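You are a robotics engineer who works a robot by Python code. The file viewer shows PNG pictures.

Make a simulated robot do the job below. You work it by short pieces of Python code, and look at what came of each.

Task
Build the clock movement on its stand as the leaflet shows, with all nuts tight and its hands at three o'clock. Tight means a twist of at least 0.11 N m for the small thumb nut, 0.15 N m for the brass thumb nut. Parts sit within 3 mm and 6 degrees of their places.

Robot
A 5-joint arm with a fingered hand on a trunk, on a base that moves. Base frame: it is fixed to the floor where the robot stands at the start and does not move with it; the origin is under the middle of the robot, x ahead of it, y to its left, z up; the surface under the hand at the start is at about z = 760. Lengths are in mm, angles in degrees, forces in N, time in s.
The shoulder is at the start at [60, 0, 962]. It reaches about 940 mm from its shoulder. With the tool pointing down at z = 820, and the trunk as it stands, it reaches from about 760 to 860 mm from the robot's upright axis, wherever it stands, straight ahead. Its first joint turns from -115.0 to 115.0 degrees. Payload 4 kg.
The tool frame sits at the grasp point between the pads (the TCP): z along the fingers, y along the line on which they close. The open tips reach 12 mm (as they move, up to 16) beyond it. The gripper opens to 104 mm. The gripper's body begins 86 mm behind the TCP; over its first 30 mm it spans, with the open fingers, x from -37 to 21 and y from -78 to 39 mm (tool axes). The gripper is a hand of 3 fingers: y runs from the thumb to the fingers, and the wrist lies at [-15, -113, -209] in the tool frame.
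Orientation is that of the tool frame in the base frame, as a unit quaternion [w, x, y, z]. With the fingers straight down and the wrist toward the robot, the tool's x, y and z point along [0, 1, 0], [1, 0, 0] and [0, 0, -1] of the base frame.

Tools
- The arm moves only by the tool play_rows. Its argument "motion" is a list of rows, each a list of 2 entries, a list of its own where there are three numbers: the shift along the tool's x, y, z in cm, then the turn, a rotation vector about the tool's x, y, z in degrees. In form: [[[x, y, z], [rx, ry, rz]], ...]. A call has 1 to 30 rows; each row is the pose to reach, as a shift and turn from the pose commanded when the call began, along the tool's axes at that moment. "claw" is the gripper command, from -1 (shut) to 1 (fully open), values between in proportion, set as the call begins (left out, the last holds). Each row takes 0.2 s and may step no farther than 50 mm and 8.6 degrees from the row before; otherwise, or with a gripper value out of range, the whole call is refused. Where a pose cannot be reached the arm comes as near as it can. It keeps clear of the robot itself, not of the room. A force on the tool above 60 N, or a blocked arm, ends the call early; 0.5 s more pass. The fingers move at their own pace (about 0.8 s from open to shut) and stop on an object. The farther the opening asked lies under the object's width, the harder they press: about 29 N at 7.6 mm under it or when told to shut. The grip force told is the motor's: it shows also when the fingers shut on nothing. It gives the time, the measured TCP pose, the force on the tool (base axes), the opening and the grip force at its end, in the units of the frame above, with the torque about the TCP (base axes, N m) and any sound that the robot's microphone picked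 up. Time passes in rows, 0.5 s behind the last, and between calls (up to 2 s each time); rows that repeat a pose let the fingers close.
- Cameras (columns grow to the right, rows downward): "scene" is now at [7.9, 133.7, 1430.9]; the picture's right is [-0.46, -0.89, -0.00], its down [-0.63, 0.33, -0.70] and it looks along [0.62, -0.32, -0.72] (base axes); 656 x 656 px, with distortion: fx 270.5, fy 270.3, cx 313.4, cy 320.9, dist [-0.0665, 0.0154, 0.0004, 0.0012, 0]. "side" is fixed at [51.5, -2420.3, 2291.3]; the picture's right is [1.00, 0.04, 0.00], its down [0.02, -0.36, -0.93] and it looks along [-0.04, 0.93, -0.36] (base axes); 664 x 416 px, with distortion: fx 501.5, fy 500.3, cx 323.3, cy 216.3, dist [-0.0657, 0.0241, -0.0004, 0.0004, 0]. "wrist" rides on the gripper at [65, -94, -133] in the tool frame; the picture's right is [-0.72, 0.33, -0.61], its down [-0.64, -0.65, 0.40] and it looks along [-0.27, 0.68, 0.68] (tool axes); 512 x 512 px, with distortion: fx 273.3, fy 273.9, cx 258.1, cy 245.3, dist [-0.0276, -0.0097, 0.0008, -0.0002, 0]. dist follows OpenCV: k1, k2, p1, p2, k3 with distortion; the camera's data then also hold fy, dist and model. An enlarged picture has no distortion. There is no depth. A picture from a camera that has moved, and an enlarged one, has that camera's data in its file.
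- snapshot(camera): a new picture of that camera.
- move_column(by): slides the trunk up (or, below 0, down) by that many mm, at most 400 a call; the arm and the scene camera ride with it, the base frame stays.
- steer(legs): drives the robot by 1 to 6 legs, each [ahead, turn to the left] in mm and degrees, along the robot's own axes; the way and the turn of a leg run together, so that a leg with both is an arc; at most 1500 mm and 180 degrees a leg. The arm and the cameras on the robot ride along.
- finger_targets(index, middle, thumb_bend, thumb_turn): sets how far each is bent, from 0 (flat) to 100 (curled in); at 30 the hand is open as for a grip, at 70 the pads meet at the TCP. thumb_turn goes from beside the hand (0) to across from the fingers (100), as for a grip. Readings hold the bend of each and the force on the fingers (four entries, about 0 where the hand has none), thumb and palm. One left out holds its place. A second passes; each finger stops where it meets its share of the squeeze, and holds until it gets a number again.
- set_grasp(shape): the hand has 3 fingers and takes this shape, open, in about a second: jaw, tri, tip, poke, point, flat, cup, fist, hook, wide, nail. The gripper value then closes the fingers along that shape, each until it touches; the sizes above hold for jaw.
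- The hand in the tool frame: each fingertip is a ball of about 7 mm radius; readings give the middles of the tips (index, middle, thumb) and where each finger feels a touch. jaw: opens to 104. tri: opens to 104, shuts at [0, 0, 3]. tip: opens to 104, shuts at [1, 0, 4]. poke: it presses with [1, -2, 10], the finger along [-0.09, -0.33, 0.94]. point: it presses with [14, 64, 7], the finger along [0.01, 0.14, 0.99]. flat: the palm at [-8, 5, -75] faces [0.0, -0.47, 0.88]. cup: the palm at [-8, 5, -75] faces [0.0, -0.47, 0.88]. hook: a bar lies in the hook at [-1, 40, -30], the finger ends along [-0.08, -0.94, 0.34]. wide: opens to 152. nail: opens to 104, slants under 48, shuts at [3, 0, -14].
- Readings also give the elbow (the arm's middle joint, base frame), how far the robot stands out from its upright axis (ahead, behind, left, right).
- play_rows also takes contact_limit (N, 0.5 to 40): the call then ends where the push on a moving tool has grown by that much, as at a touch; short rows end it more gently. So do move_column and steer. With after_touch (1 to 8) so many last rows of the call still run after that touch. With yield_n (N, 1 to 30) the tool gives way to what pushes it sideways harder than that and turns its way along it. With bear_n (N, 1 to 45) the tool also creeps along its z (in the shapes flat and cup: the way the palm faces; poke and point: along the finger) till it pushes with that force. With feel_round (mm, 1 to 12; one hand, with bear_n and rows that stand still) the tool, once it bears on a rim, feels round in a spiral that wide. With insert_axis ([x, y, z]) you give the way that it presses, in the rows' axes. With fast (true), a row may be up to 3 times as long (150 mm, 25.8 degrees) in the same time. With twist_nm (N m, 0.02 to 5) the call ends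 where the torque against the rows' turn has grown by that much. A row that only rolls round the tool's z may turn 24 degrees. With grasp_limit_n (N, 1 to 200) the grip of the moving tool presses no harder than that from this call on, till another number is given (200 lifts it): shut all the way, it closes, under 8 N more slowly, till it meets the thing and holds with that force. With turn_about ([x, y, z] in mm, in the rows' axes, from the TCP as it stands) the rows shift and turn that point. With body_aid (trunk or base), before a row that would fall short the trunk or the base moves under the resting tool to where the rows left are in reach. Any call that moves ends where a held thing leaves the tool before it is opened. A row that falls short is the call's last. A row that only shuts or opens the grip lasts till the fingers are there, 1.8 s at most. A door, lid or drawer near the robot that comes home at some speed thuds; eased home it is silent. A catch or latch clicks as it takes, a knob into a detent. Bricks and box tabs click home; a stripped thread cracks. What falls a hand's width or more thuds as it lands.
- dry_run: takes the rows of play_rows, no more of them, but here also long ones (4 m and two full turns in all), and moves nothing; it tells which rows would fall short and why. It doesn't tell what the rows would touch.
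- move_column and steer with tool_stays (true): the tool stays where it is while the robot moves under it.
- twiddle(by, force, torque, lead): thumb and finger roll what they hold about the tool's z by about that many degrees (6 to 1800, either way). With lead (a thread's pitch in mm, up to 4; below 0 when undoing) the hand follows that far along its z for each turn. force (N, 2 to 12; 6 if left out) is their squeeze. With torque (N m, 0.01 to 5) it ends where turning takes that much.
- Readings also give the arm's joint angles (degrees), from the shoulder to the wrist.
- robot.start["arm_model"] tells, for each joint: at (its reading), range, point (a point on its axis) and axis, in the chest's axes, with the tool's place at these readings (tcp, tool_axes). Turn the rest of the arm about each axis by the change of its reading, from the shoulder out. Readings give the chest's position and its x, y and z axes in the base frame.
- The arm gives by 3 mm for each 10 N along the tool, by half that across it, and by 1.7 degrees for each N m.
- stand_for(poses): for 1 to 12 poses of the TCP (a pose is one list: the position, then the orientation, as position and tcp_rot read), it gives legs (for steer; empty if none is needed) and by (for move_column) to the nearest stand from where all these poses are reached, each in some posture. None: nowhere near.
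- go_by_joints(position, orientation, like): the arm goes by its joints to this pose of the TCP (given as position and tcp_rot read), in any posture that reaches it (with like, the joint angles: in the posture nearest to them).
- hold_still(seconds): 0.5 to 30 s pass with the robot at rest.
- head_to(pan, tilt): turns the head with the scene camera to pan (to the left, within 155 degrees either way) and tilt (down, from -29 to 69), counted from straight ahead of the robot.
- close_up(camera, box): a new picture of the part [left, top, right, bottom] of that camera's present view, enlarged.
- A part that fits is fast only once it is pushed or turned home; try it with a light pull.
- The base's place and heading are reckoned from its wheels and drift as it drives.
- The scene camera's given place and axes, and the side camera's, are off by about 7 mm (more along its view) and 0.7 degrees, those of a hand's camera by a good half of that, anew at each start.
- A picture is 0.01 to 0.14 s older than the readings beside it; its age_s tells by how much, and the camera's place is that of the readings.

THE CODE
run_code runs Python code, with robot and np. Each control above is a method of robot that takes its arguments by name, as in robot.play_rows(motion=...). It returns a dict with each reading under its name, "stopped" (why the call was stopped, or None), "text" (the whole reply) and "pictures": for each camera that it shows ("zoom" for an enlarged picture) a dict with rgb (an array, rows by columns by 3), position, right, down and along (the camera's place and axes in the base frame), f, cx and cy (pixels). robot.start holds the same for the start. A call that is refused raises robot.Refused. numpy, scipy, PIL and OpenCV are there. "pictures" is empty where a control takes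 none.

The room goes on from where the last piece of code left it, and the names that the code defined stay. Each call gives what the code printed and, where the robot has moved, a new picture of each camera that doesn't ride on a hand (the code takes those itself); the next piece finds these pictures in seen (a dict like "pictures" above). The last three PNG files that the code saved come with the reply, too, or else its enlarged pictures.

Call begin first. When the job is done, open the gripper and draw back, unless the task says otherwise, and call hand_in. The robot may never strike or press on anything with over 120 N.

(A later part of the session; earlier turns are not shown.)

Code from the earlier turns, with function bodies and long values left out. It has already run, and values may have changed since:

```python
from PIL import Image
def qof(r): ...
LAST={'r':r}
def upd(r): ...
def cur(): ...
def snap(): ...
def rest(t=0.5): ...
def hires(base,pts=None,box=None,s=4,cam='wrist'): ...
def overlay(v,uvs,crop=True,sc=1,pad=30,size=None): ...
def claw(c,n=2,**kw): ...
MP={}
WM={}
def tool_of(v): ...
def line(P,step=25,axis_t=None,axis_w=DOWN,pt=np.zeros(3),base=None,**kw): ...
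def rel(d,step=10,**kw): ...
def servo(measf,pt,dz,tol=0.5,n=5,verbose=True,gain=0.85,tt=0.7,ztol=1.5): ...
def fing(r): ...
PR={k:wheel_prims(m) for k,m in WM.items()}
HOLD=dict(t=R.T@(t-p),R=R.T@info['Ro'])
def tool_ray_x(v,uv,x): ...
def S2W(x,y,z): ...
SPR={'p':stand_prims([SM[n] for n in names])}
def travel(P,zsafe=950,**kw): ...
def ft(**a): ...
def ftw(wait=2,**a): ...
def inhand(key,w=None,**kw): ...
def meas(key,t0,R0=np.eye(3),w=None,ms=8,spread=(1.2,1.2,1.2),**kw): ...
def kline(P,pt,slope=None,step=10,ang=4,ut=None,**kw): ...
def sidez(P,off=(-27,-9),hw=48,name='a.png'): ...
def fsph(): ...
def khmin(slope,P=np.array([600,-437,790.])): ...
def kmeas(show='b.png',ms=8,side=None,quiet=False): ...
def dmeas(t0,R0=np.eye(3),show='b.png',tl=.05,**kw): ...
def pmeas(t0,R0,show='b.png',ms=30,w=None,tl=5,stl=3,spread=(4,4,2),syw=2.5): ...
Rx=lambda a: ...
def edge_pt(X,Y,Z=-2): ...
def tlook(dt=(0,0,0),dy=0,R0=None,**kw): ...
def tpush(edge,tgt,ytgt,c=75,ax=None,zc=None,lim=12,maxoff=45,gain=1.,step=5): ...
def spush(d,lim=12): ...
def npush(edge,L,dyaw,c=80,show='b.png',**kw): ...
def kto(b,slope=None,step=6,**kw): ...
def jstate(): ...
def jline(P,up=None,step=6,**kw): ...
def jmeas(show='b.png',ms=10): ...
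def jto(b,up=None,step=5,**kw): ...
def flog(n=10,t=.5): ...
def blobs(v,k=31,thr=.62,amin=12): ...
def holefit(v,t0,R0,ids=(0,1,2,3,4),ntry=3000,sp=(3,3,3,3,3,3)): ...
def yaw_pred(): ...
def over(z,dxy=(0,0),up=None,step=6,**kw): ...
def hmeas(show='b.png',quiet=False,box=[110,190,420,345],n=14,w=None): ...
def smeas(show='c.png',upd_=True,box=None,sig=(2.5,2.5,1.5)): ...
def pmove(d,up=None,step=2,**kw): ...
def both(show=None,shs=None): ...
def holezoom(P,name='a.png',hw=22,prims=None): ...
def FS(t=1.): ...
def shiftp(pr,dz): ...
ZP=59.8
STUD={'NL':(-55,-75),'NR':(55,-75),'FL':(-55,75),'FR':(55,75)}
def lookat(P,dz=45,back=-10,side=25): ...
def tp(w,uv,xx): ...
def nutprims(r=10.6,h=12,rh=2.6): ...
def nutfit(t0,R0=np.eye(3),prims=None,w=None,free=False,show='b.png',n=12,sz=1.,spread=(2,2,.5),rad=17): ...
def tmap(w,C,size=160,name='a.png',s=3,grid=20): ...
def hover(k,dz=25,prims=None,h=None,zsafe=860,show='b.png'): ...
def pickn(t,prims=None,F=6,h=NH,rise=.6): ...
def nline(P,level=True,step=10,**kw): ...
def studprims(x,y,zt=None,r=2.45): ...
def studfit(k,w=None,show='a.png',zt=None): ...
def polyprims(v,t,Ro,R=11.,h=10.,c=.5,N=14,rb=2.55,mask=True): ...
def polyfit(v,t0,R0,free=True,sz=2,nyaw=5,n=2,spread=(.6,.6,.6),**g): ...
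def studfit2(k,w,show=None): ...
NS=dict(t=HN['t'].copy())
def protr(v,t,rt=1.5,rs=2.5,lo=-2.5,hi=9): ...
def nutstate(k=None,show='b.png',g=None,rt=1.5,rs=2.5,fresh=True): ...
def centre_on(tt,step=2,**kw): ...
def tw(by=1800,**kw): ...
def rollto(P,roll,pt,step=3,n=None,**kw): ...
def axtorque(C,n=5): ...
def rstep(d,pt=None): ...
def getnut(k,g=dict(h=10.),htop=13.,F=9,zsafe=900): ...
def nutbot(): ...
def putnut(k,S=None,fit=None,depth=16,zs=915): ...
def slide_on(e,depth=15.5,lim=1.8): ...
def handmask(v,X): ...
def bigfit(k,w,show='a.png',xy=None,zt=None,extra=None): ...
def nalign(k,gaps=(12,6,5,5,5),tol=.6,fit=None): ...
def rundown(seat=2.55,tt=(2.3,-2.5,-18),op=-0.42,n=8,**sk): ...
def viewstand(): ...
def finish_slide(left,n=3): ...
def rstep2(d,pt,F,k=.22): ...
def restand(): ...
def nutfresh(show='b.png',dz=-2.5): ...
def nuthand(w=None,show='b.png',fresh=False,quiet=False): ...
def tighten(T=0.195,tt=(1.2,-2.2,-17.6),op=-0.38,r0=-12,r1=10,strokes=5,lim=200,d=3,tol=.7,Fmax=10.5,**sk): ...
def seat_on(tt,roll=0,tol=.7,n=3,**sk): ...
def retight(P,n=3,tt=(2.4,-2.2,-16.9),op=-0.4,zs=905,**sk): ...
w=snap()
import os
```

View /workdir/runs/start0/leafR0.jpg

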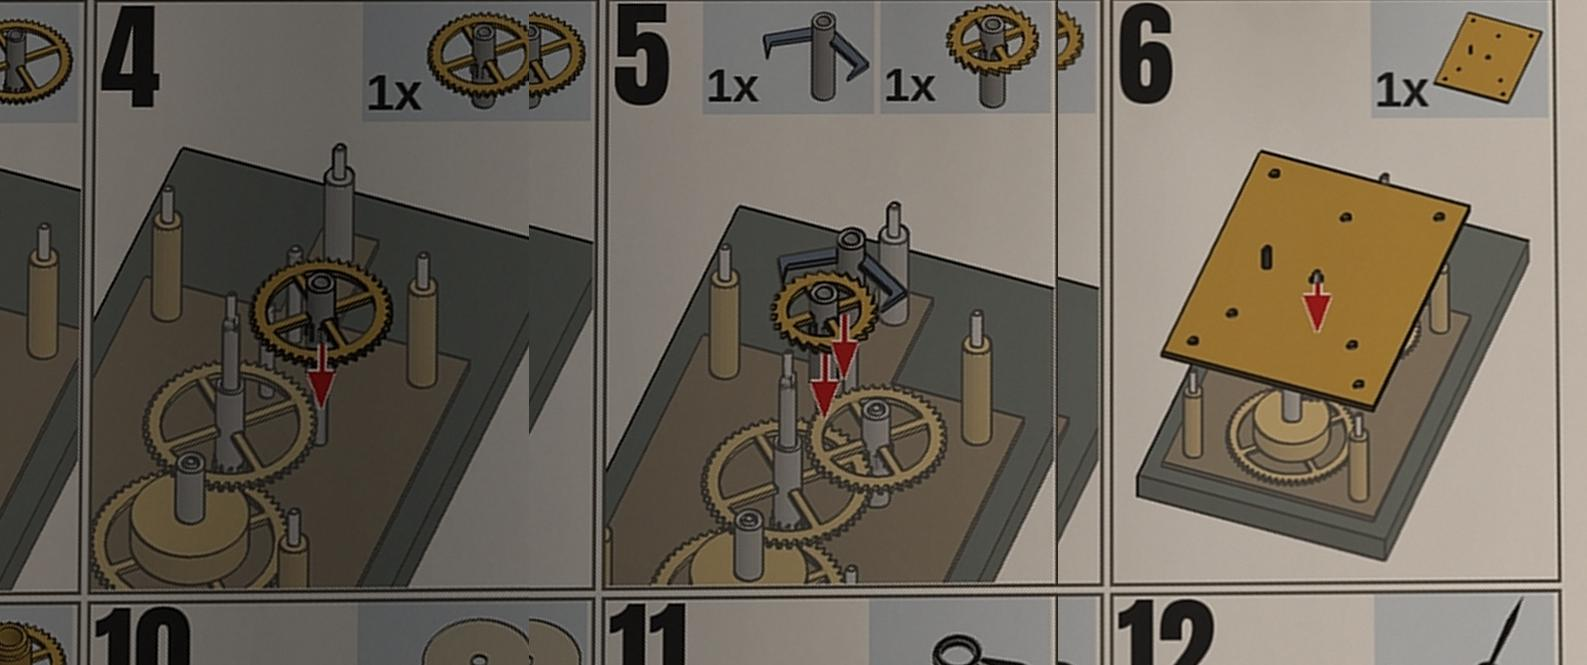

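View /workdir/runs/start0/leafR1.jpg

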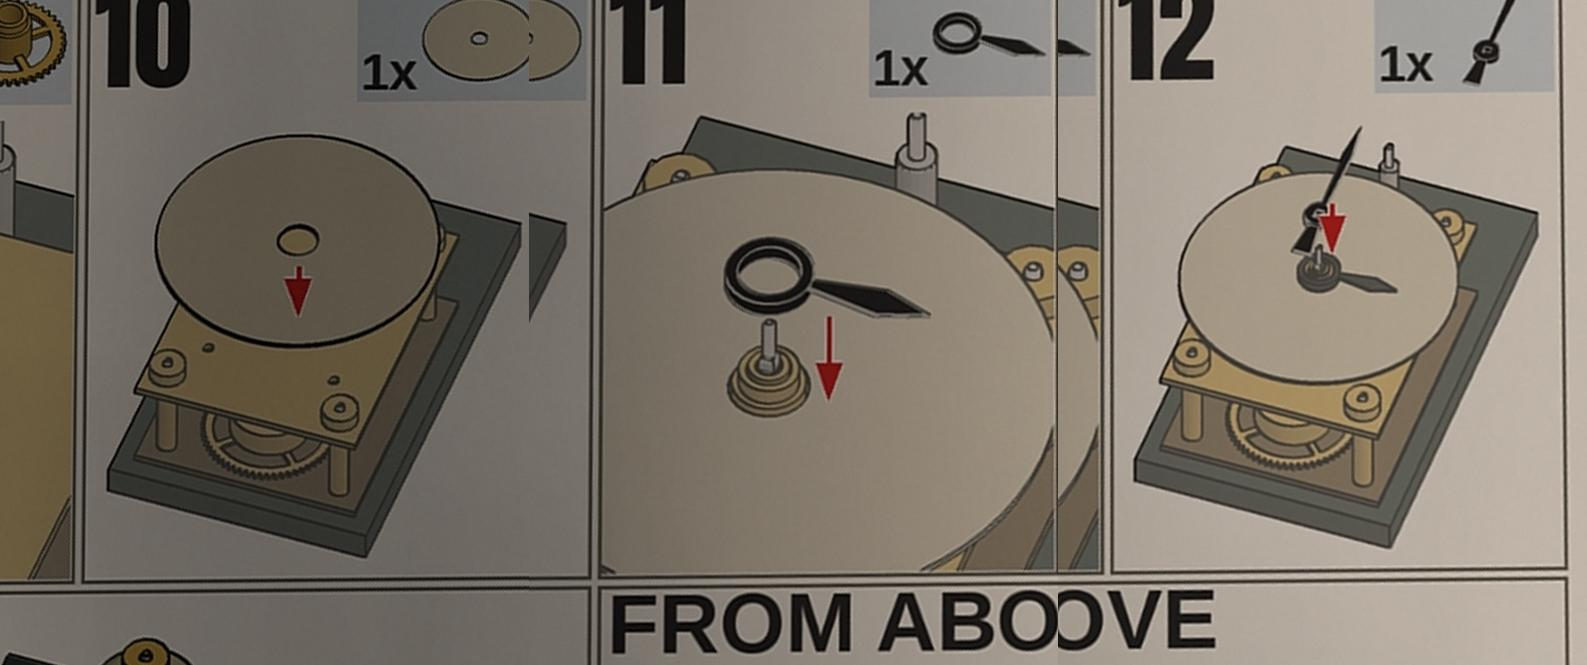

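View /workdir/runs/start0/leafL1.jpg

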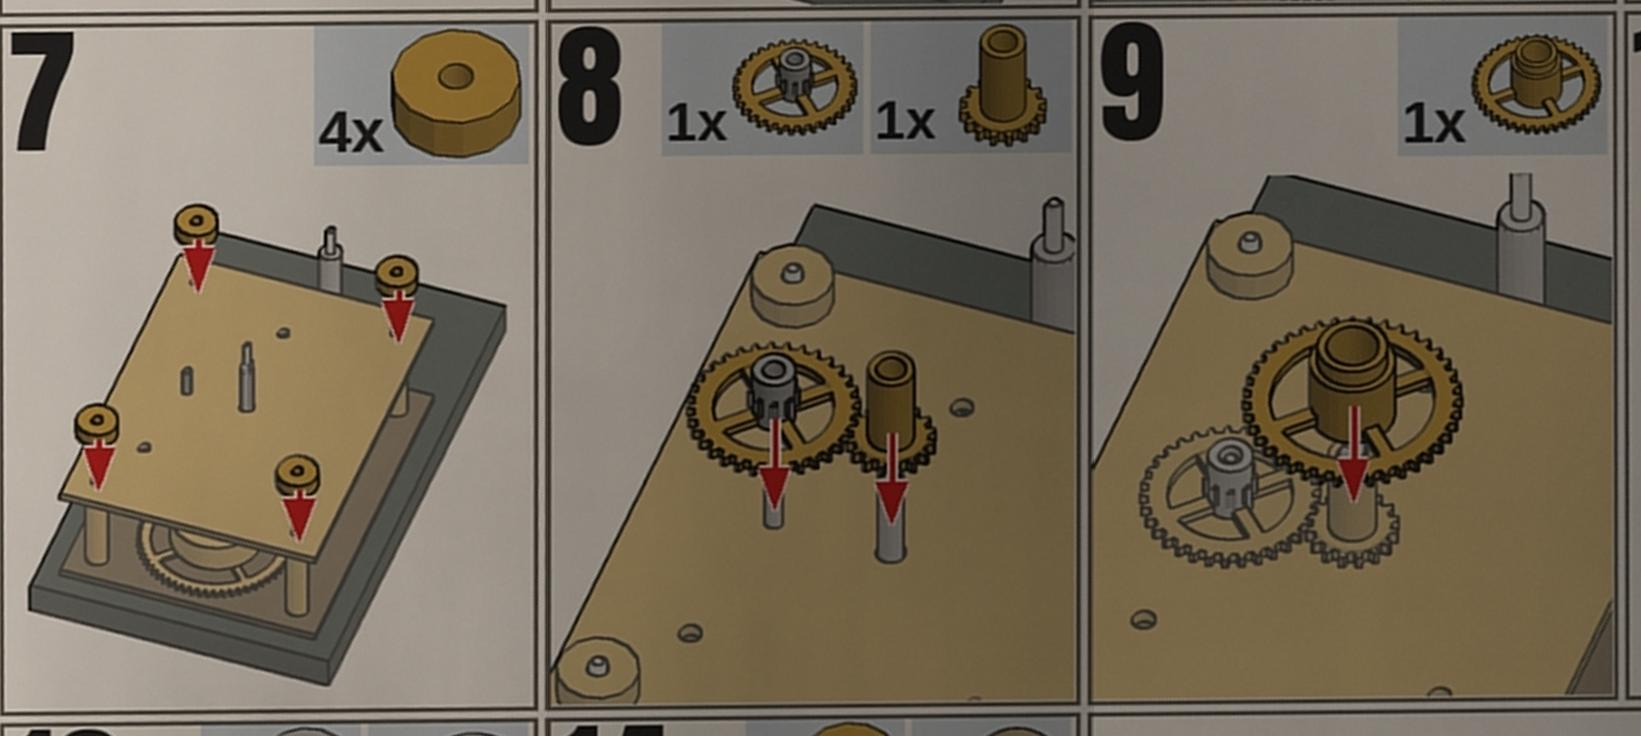

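View /workdir/runs/start0/leafL2.jpg

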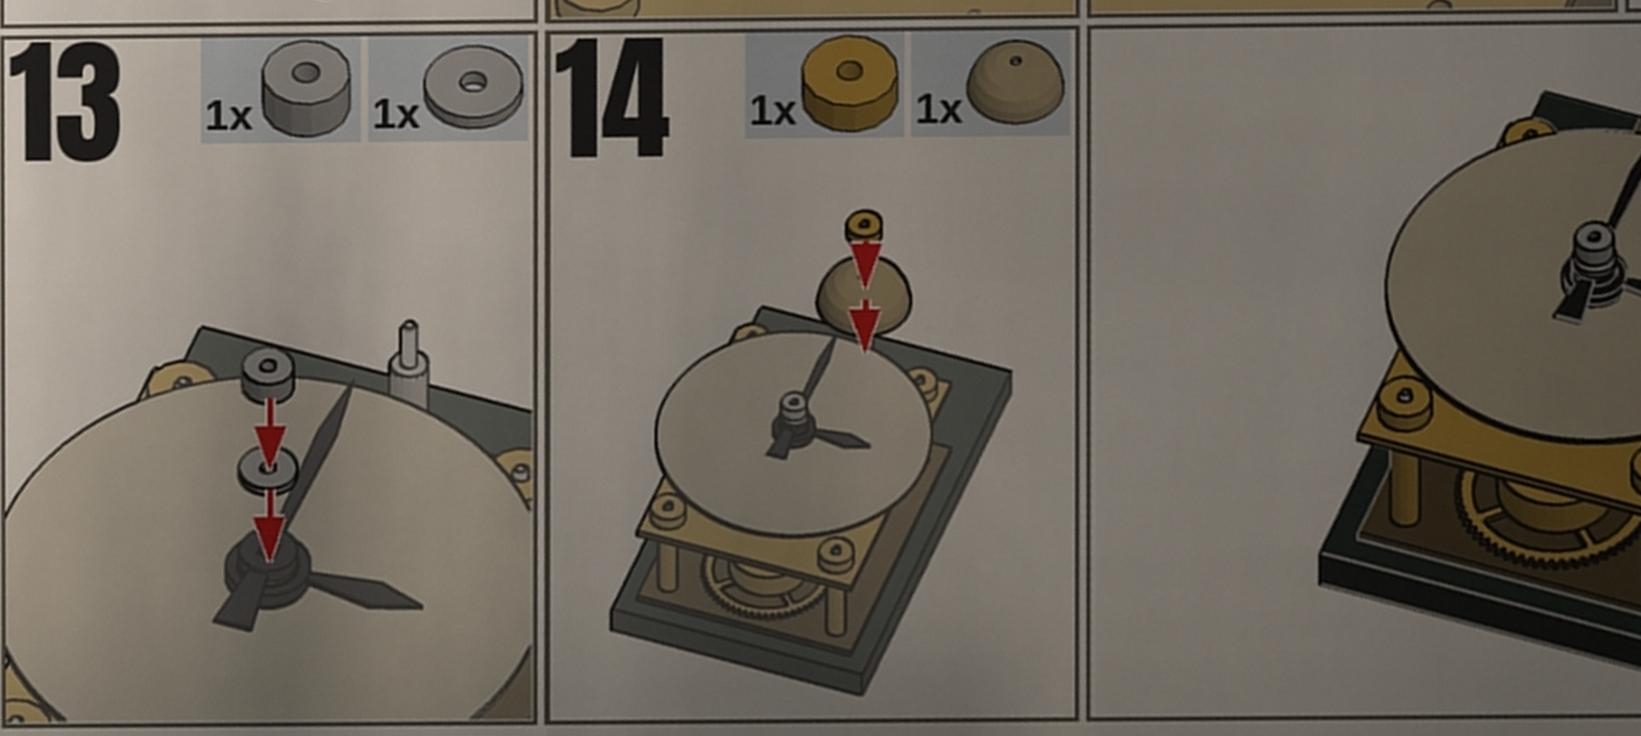

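```python
import types
names=[k for k,v in globals().items() if isinstance(v,types.FunctionType)]
print(SPR.keys()); print(SPR['p']); print(HOLD)
s=robot.snapshot(camera='scene')['pictures']['scene']
Image.fromarray(s['rgb']).resize((1312,1312),Image.LANCZOS).save('a.png')
```

```text
dict_keys(['p', 'old'])
[('circ', -40, -45, 59.8, 2.88, 10), ('circ', 40, -45, 59.8, 2.88, 10), ('circ', 0, 55, 59.8, 2.88, 10), ('cyl', -33.1, 0, 2.5, 61.8, 74.8, 6), ('line', (-70, -90, 59.8), (70, -90, 59.8), 24), ('line', (70, -90, 59.8), (70, 90, 59.8), 24), ('line', (70, 90, 59.8), (-70, 90, 59.8), 24), ('line', (-70, 90, 59.8), (-70, -90, 59.8), 24), ('cyl', 0, 0, 3.47, 63, 87, 10), ('cyl', 0, 0, 1.95, 97, 107, 4)]
{'t': array([-12.68,   4.41, -22.5 ]), 'R': array([[ 0.18, -0.92, -0.34],
       [-0.98, -0.2 ,  0.04],
       [-0.11,  0.33, -0.94]])}
at 2930 s; pictures: a.png
```

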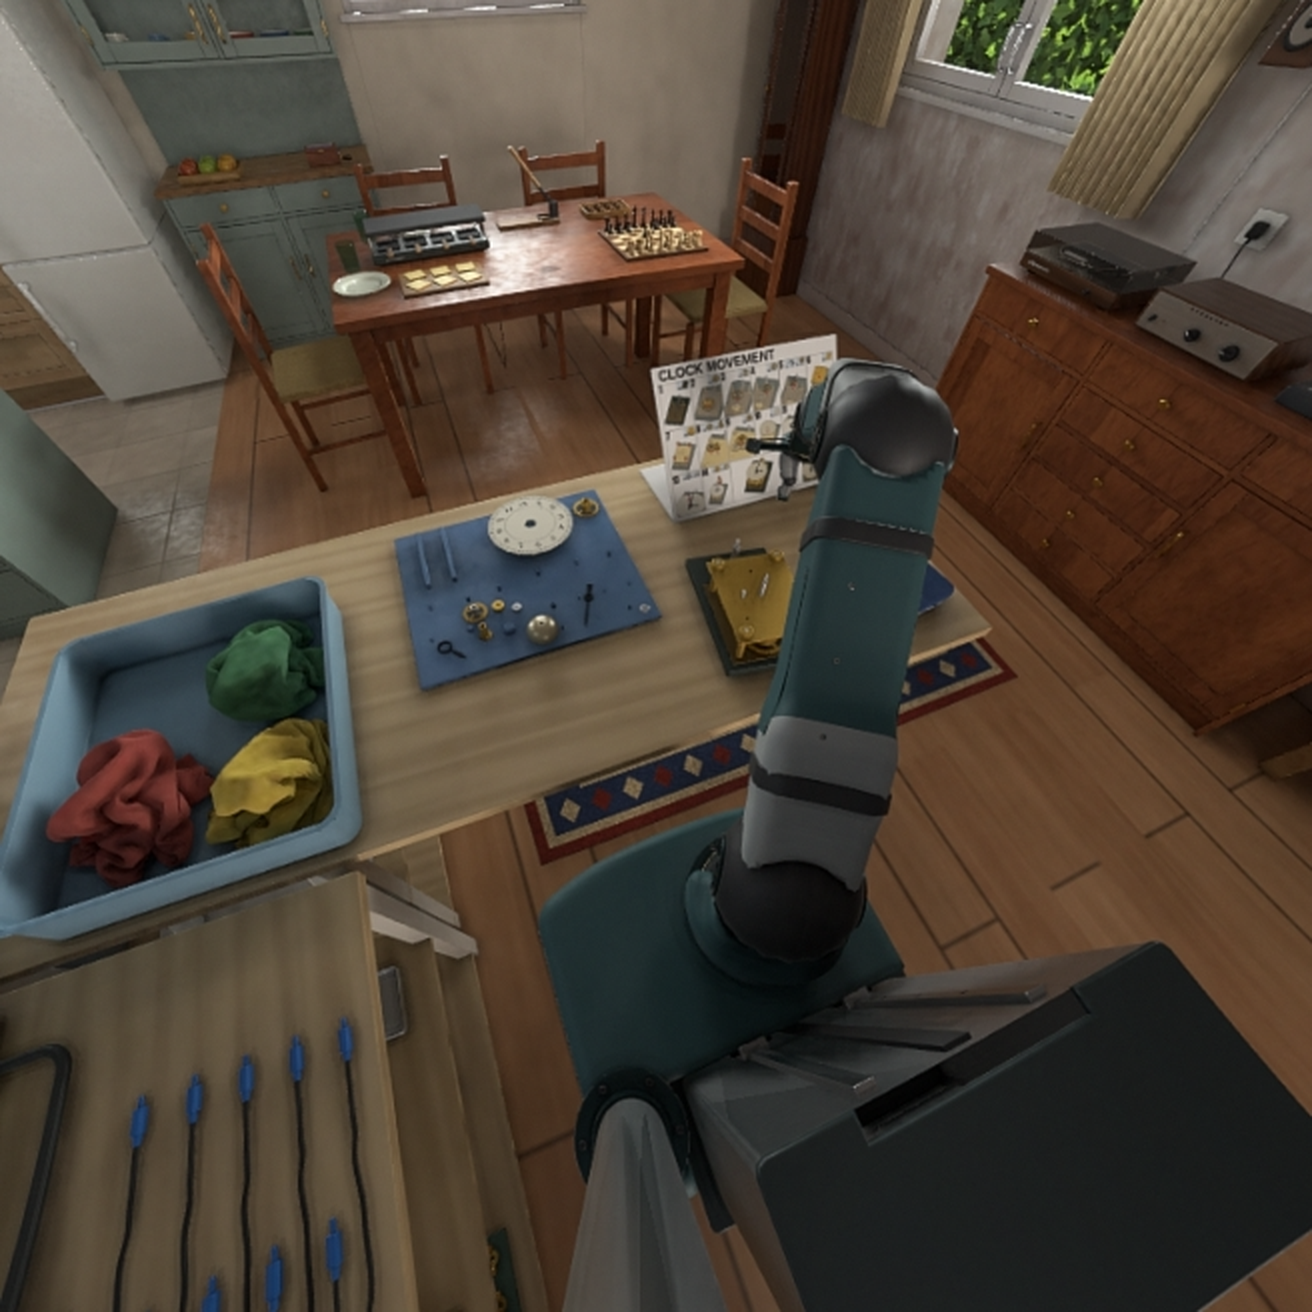

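```python
r=travel(MP['minw']+[-10,20,70],zsafe=930)
w=snap();tmap(w,[800,-430,772],size=200,name='a.png')
v=hires(w,[MP['minw']+[a,b,c] for a in(-30,75) for b in(-30,30) for c in(-20,15)],s=5)
Image.fromarray(v['rgb']).save('b.png');print(v['rgb'].shape, np.round(qof(LAST['r']),1))
```

```text
(995, 1021, 3) [-14.   48.7  87.5   6.6   0.1]
at 2936 s; pictures: scene, side, a.png, b.png
```

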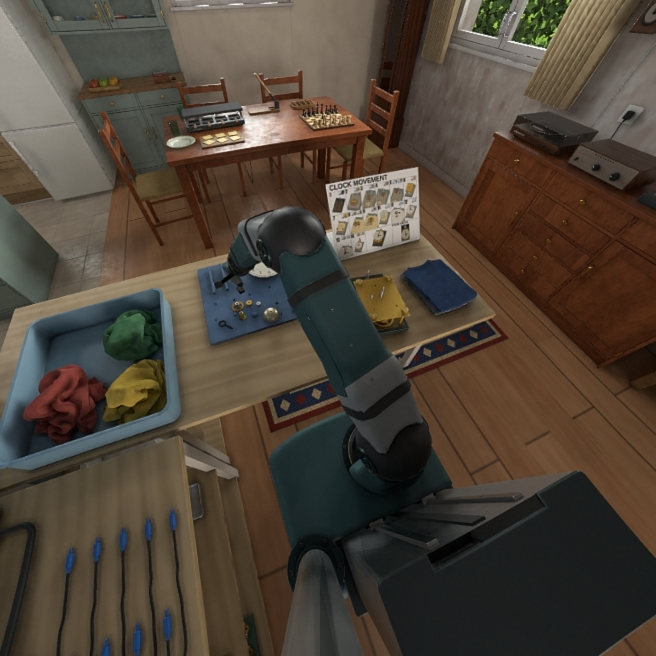

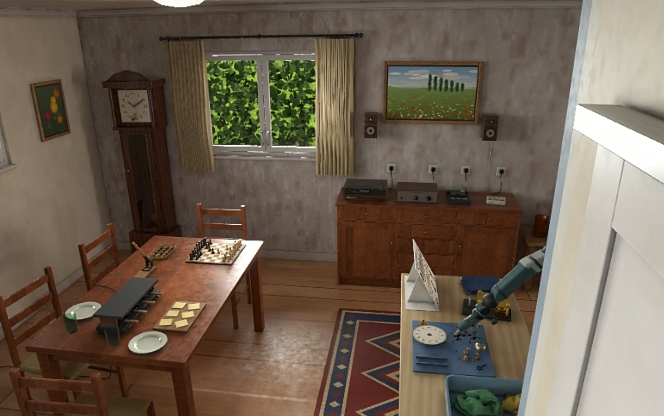

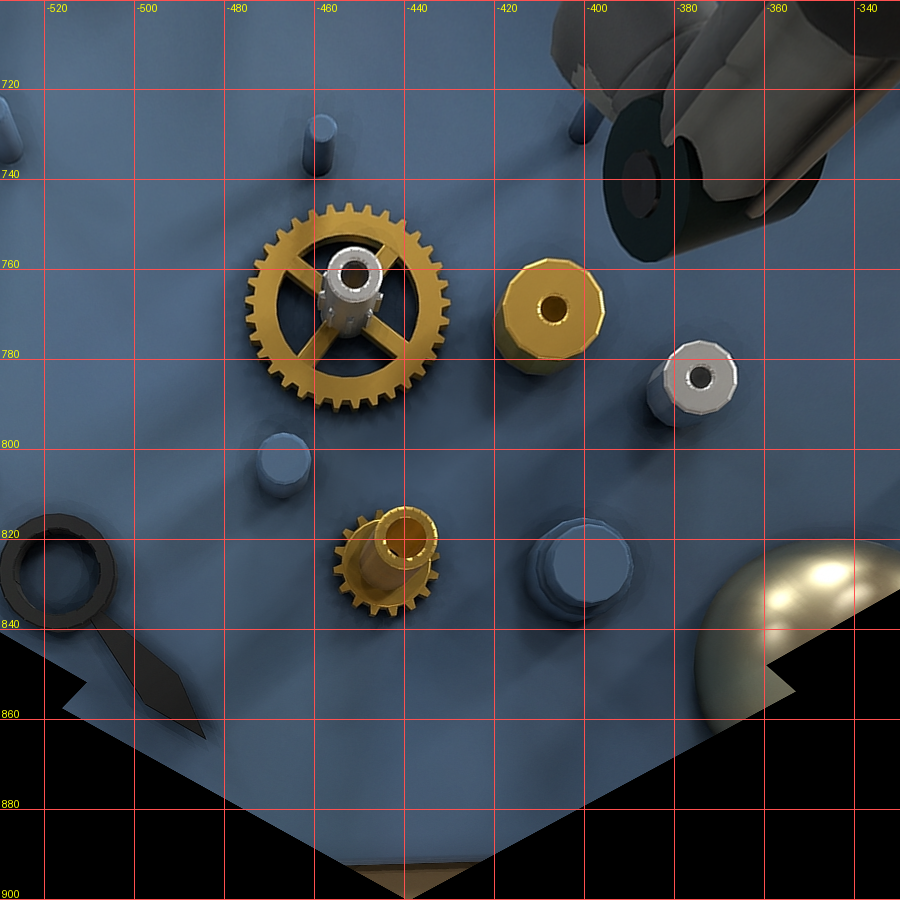

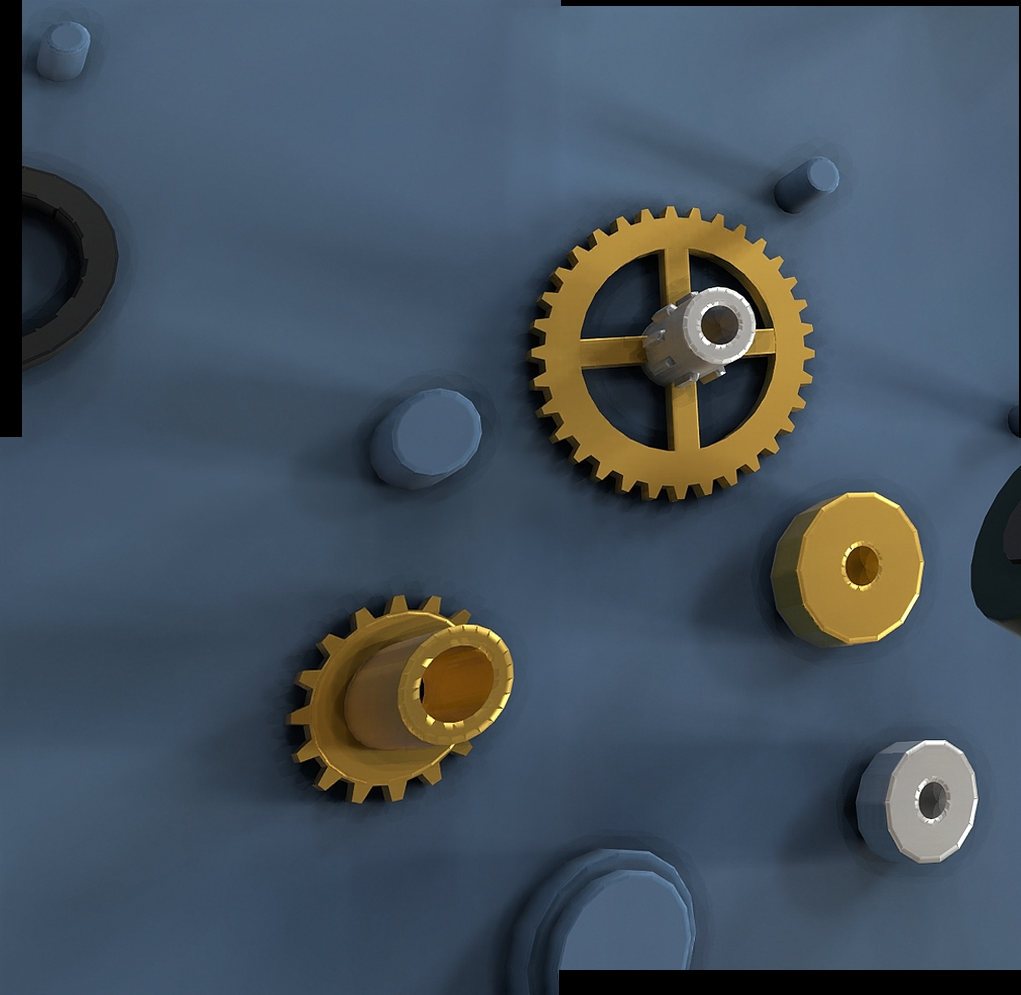

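```python
r=upd(robot.set_grasp(shape='jaw'));r=claw(-0.5,4)
r=ftw(index=64,middle=64,thumb_bend=63,thumb_turn=100)
w=snap();t,p,R,info,v=meas('minw',MP['minw'],w=w,sig=(4,4,2),ms=16,spread=(2,2,1));print(t,info['score']);MP['minw']=t
t2,p,R,info2,v2=meas('cannon',MP['cannon'],w=w,sig=(4,4,2),ms=16,spread=(2,2,1));print(t2,info2['score']);MP['cannon']=t2
pt=np.array([-2.3,2.8,3.5])
line(MP['minw']+[0,0,20],pt=pt,step=10)
t,p,R,info,v=servo(lambda:meas('minw',MP['minw'],sig=(3,3,2)),pt,10,tol=0.7);print(t);MP['minw']=t
w=snap();v=hires(w,[t+[a,b,c] for a in(-40,40) for b in(-40,40) for c in(-20,30)],s=4);Image.fromarray(v['rgb']).save('a.png')
```

```text
{'index': 64, 'middle': 64, 'thumb_bend': 63, 'thumb_turn': 100} [64.0, 64.0, 62.0, 100.0] [[5.1, 14.9, 4.8], [-11.6, 14.8, 3.6], [-0.5, -17.0, 3.0]] d_i 32.4 d_m 33.7
[ 767.89 -453.87  787.21] 0.88
[ 824.82 -445.25  799.58] 0.66
 err [  0.03  -1.45 -12.24] tilt [0.22 0.01] 0.63
 err [-0.75  0.11  0.14] tilt [0.24 0.01] 0.62
 err [-0.27  0.56 -0.01] tilt [0.19 0.04] 0.65
[ 766.96 -452.84  786.33]
at 2945 s; pictures: scene, side, a.png
```

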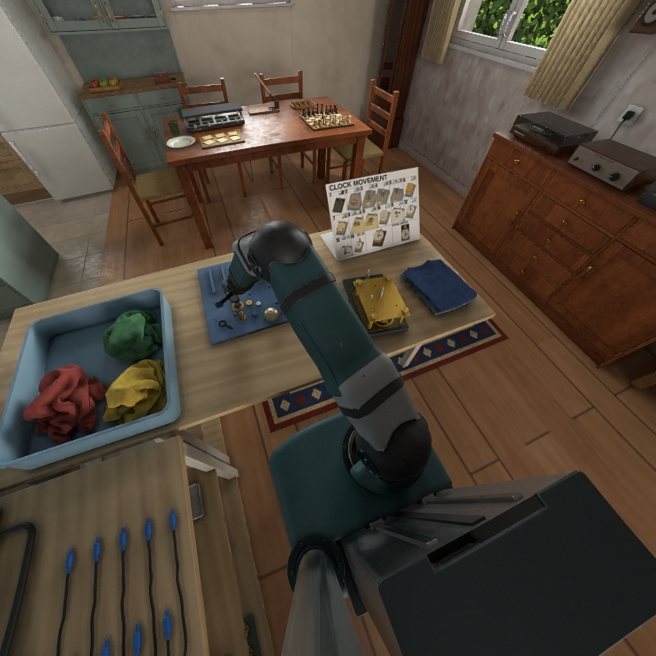

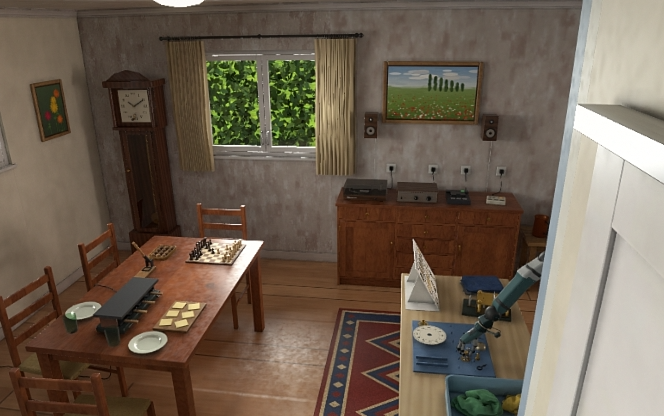

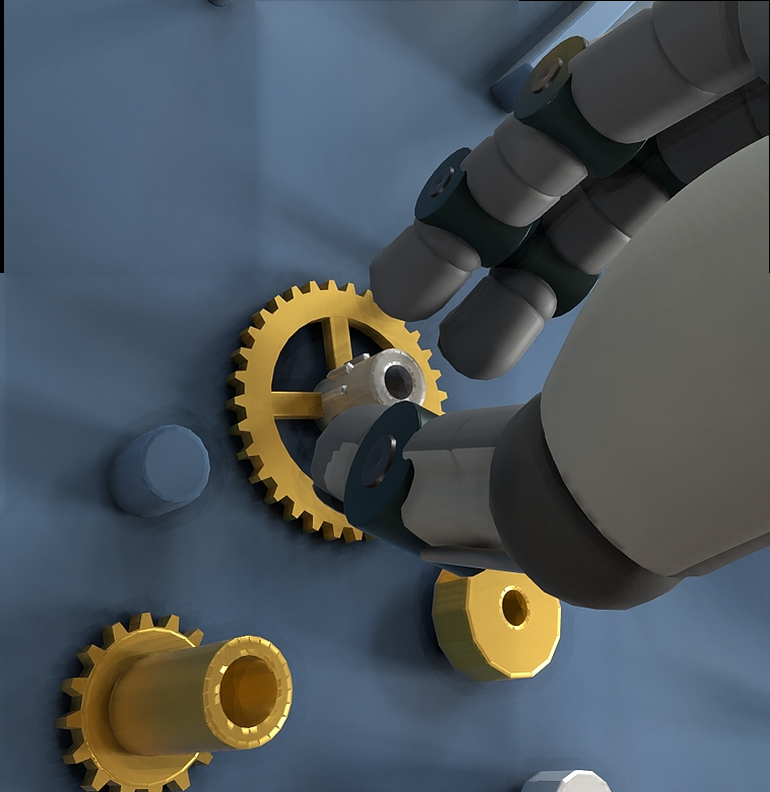

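```python
for uv in [(385,460),(440,183),(545,75),(365,520),(415,405)]:
    for x in (10,14): print(uv,x,np.round(tool_ray_x(v,uv,x),1))
p,R=cur();print('cannon top in tool',R.T@(MP['cannon']-p),'n5',R.T@(MP['n5']-p))
```

```text
(385, 460) 10 [ 10.  -28.8 -17.5]
(385, 460) 14 [ 14.  -33.4 -25.2]
(440, 183) 10 [10.  33.9  3.3]
(440, 183) 14 [14.  25.  -5.8]
(545, 75) 10 [ 10.   49.5 -17.9]
(545, 75) 14 [ 14.   39.5 -25.6]
(365, 520) 10 [ 10.  -37.4 -18.6]
(365, 520) 14 [ 14.  -41.4 -26.2]
(415, 405) 10 [ 10.  -21.  -19.4]
(415, 405) 14 [ 14.  -26.1 -26.9]
cannon top in tool [  6.68 -54.55   0.69] n5 [-43.17 -13.15  21.69]
at 2945 s; pictures: none, as the robot has not moved
```

```python
t=MP['minw'];p,R=cur()
r=rel([0,0,(t[2]-1)-(p+R@pt)[2]],step=3,contact_limit=2);fing(r);p,R=cur();print((p+R@pt)-t)
if not r['stopped']:
    r=rel([0,0,(t[2]-5.5)-(p+R@pt)[2]],step=1,contact_limit=2);fing(r);p,R=cur();print((p+R@pt)-t)
t,p,R,info,v=meas('minw',t,sig=(2,2,1),tl=0.5);print(t,R.T@(t-p),info['score'])
Image.fromarray(overlay(v,info['uv'],crop=False,size=700)).save('a.png')
```

```text
w 17.3 gf 0.1 ff [0.0, 0.1, 0.0, 0.1, 0.0, 0.0] tips [[5.1, 14.9, 4.8], [-11.6, 14.8, 3.6], [-0.5, -17.0, 3.0]] F [0.5, 0.3, -0.1] M [0.02, -0.01, 0.0] []
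[-0.22 -0.58 -2.31]
  w 17.2 gf 0.4 ff [0.5, 0.0, 0.0, 0.1, 0.1, 0.1] tips [[5.1, 14.9, 4.8], [-11.6, 14.8, 3.6], [-0.5, -17.0, 3.0]] F [-0.9, 0.8, 1.6] M [-0.01, 0.03, -0.01] [('touch', [[9.6, 14.8, 12.1], None, None])]
[ 1.58  0.12 -5.51]
[ 768.39 -453.89  786.82] [-1.66  3.16 -1.86] 0.58
at 2947 s; pictures: scene, side, a.png
```

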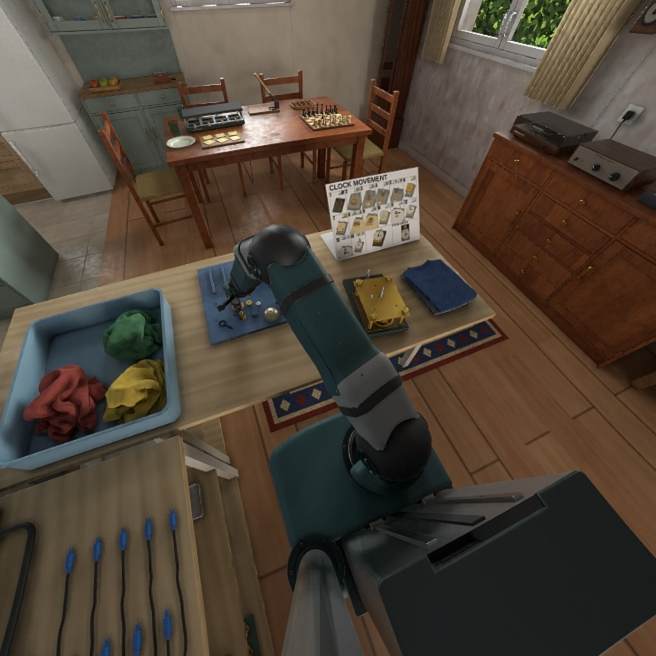

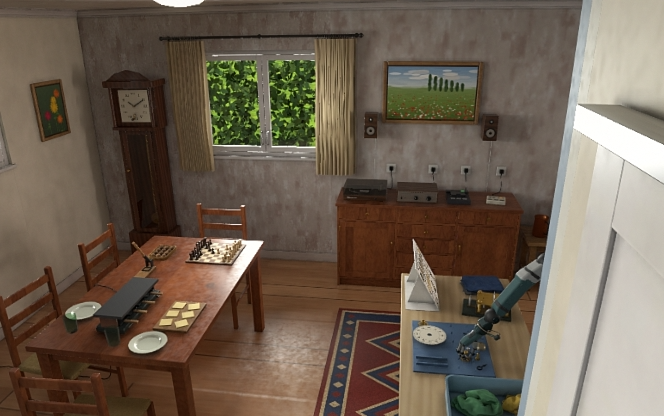

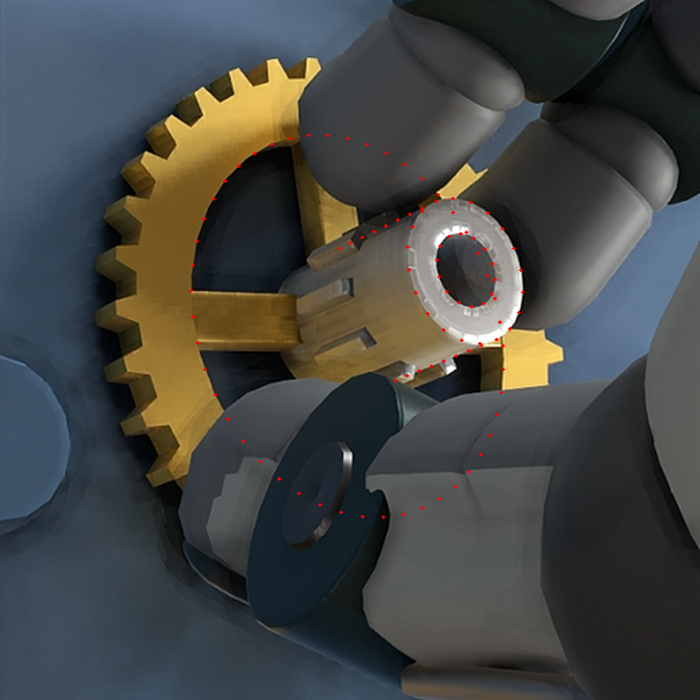

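```python
HOLD.update(t=R.T@(t-p),R=R.T@info['Ro'])
rel([0,0,0.6])
r=ft(index=65.5,middle=66)
r=ft(thumb_bend=68)
r=ft(thumb_bend=70)
t,p,R,info,v=inhand('minw');Image.fromarray(overlay(v,info['uv'],crop=False,size=700)).save('a.png')
```

```text
{'index': 65.5, 'middle': 66} [65.0, 66.0, 63.0, 100.0]
  w 15.9 gf 0.0 ff [0.0, 0.1, 0.0, 0.0, 0.0, 0.0] tips [[6.4, 13.0, 4.1], [-11.6, 12.7, 3.7], [-0.5, -17.0, 3.0]] F [-0.6, 0.3, 0.0] M [0.05, 0.01, -0.04] []
{'thumb_bend': 68} [65.0, 66.0, 68.0, 100.0]
  w 9.4 gf 0.1 ff [0.0, 0.1, 0.0, 0.0, 0.0, 0.0] tips [[6.4, 13.0, 4.1], [-11.6, 12.7, 3.7], [1.2, -9.9, 3.4]] F [0.6, 0.2, -1.4] M [-0.01, 0.01, -0.03] []
{'thumb_bend': 70} [65.0, 67.0, 68.0, 100.0]
  w 6.5 gf 0.8 ff [0.2, 0.9, 0.0, 0.0, 1.1, 0.0] tips [[5.7, 14.3, 4.0], [-10.8, 12.2, 2.9], [-0.7, -6.6, 1.6]] F [-0.3, -0.1, -0.1] M [-0.01, -0.01, -0.02] [('touch', [None, [-5.9, 7.4, 2.7], [-0.9, -0.5, 1.8]])]
in hand [-1.59  5.23 -1.69] part tilt [-2.  -1.6] yaw-stand -82.6 tool tilt [ 0.22 -0.02] 0.5 0.28
at 2951 s; pictures: scene, side, a.png
```

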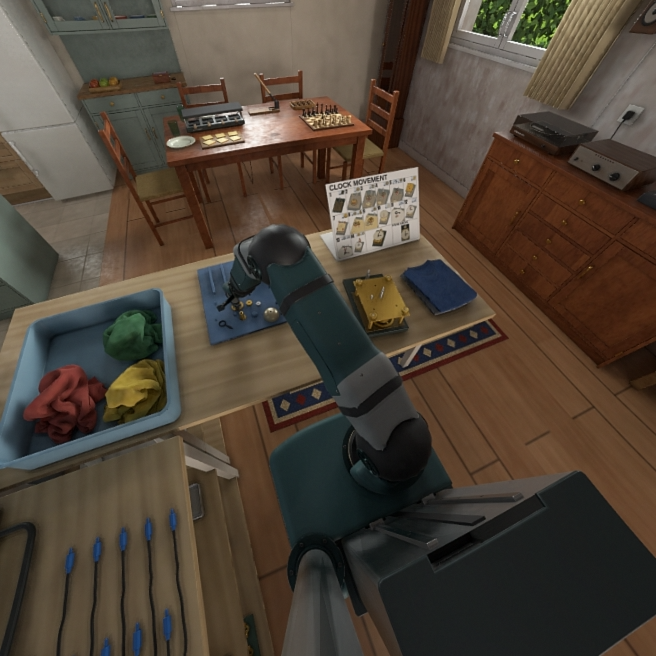

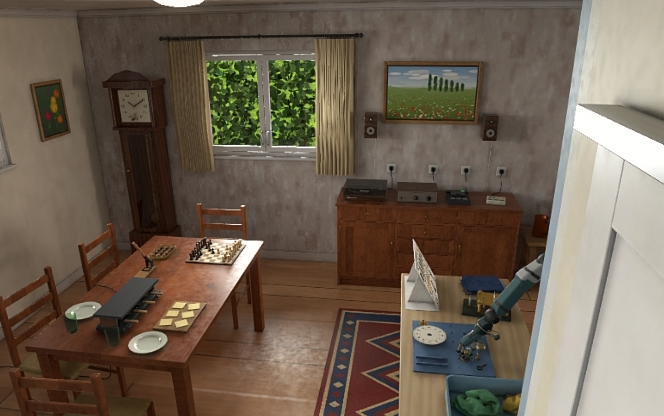

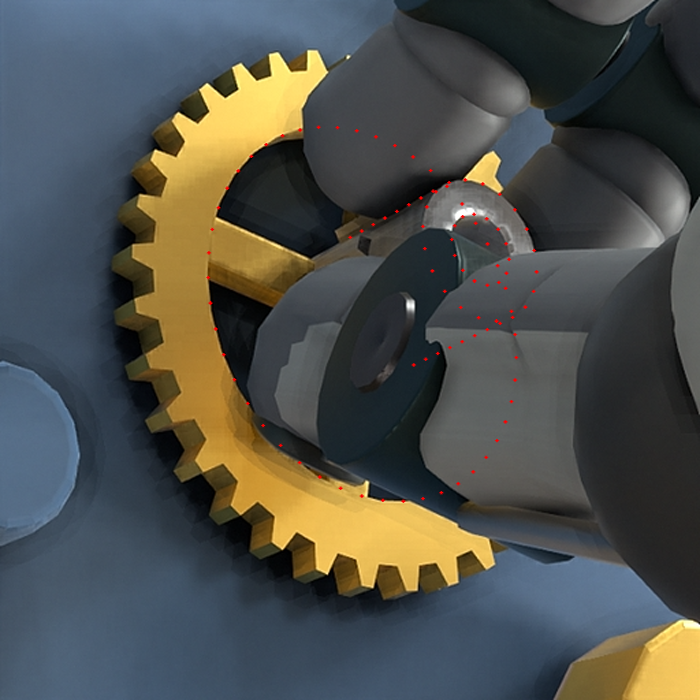

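```python
r=ft(index=67.5,middle=67.5)
r=ft(thumb_bend=71)
r=rest(1);fing(r)
t,p,R,info,v=inhand('minw')
r=rel([0,0,10],step=2,contact_limit=4);fing(r)
t,p,R,info,v=inhand('minw');Image.fromarray(overlay(v,info['uv'],crop=False,size=700)).save('a.png')
```

```text
{'index': 67.5, 'middle': 67.5} [69.0, 67.0, 69.0, 100.0]
  w 6.3 gf 0.9 ff [0.0, 0.6, 0.0, 0.0, 1.1, 0.0] tips [[5.6, 9.0, 3.5], [-10.0, 10.8, 2.9], [-1.0, -11.0, 3.2]] F [-0.7, 0.1, 0.3] M [0.01, -0.02, 0.01] [('touch', [None, [-7.7, 6.0, 2.7], [-0.8, -7.4, 5.7]])]
{'thumb_bend': 71} [67.0, 67.0, 72.0, 100.0]
  w 0.9 gf 5.4 ff [0.4, 5.1, 0.0, 0.0, 4.9, 0.0] tips [[6.7, 11.2, 3.0], [-10.8, 11.4, 4.4], [1.1, -4.4, 2.0]] F [-0.3, -0.1, -0.2] M [-0.02, 0.04, 0.05] [('touch', [[7.1, 10.4, 10.2], [-8.4, 6.6, 3.9], [-0.5, -1.3, 2.5]])]
  w 1.0 gf 5.7 ff [0.3, 5.1, 0.0, 0.0, 4.8, 0.0] tips [[6.7, 11.2, 3.0], [-11.7, 9.4, 5.0], [1.1, -4.4, 2.0]] F [-0.4, 0.8, -0.4] M [-0.01, 0.02, 0.03] [('touch', [[7.9, 10.3, 9.3], [-8.4, 7.3, 4.4], [-1.0, -1.2, 1.4]])]
in hand [-0.5  -0.57 -7.45] part tilt [0.63 2.31] yaw-stand -82.5 tool tilt [ 0.22 -0.02] 0.28 0.42
  w 1.0 gf 5.4 ff [0.4, 5.0, 0.1, 0.1, 4.9, 0.0] tips [[6.7, 11.2, 3.0], [-11.7, 9.4, 5.0], [1.1, -4.4, 2.0]] F [0.0, 0.4, -0.4] M [0.0, 0.0, 0.02] [('touch', [[7.9, 11.2, 9.5], [-7.5, 7.3, 4.8], [-0.6, -1.7, 2.1]])]
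in hand [-2.53  2.62 -2.46] part tilt [-3.    1.07] yaw-stand -82.6 tool tilt [ 0.25 -0.  ] 0.34 0.24
at 2956 s; pictures: scene, side, a.png
```

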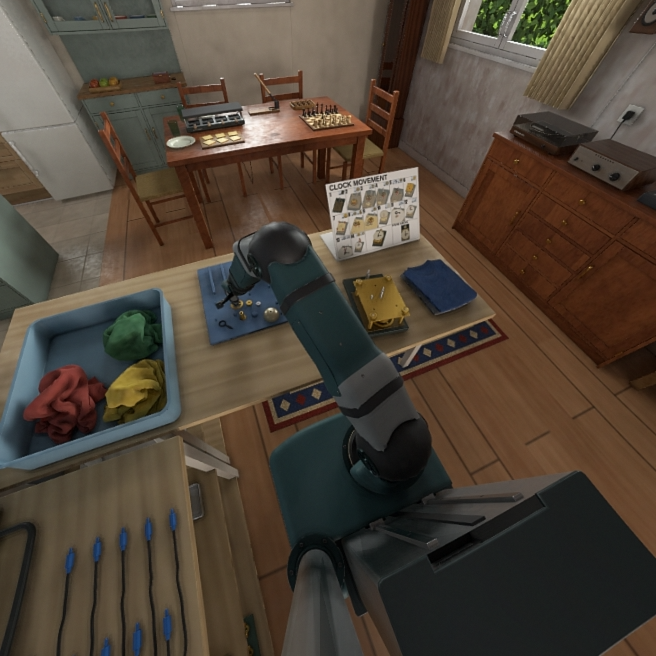

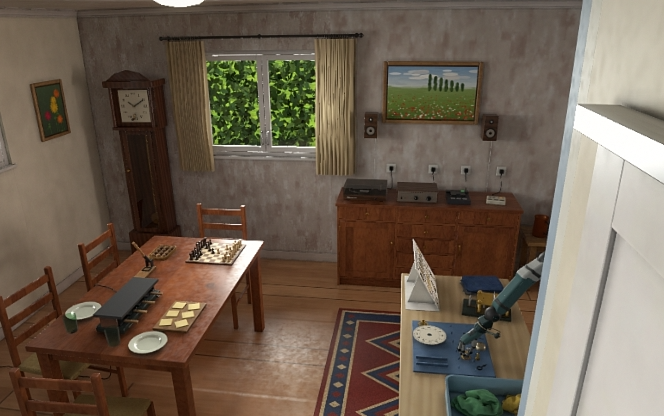

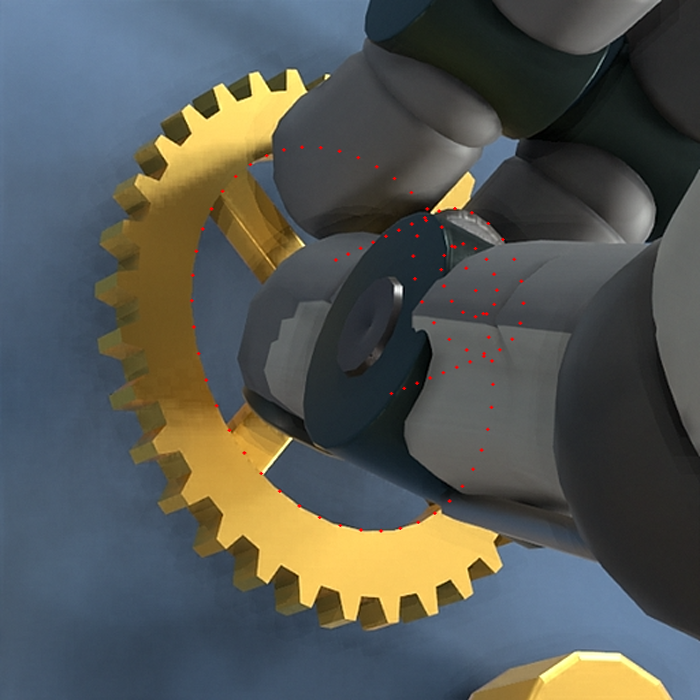

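```python
def gearprims(N,rt,rr,wt,wr,z,ri=None,th=None,oc=None):
    P=[]
    for k in range(N):
        a=2*np.pi*k/N;c,s=np.cos(a),np.sin(a);f=lambda r,w:(r*c-w*s,r*s+w*c,z)
        P+=[('line',f(rr,-wr/2),f(rt,-wt/2),2),('line',f(rt,-wt/2),f(rt,wt/2),2),('line',f(rt,wt/2),f(rr,wr/2),2)]
    return P
w=snap();p,R=tool_of(w);t0=p+R@HOLD['t']
v=hires(w,[t0+[a,b,c] for a in(-25,25) for b in(-25,25) for c in(-20,0)],s=6);Image.fromarray(v['rgb']).save('a.png');print(v['rgb'].shape)
fing(rest(.5))
```

```text
(722, 669, 3)
  w 1.0 gf 5.0 ff [0.4, 5.1, 0.0, 0.1, 4.9, 0.0] tips [[6.7, 11.2, 3.0], [-11.7, 9.4, 5.0], [1.1, -4.4, 2.0]] F [0.2, 0.5, -0.6] M [-0.01, 0.0, 0.01] [('touch', [[7.7, 10.8, 9.6], [-7.9, 6.5, 4.4], [-0.7, -1.2, 1.9]])]
at 2956 s; pictures: scene, side, a.png
```

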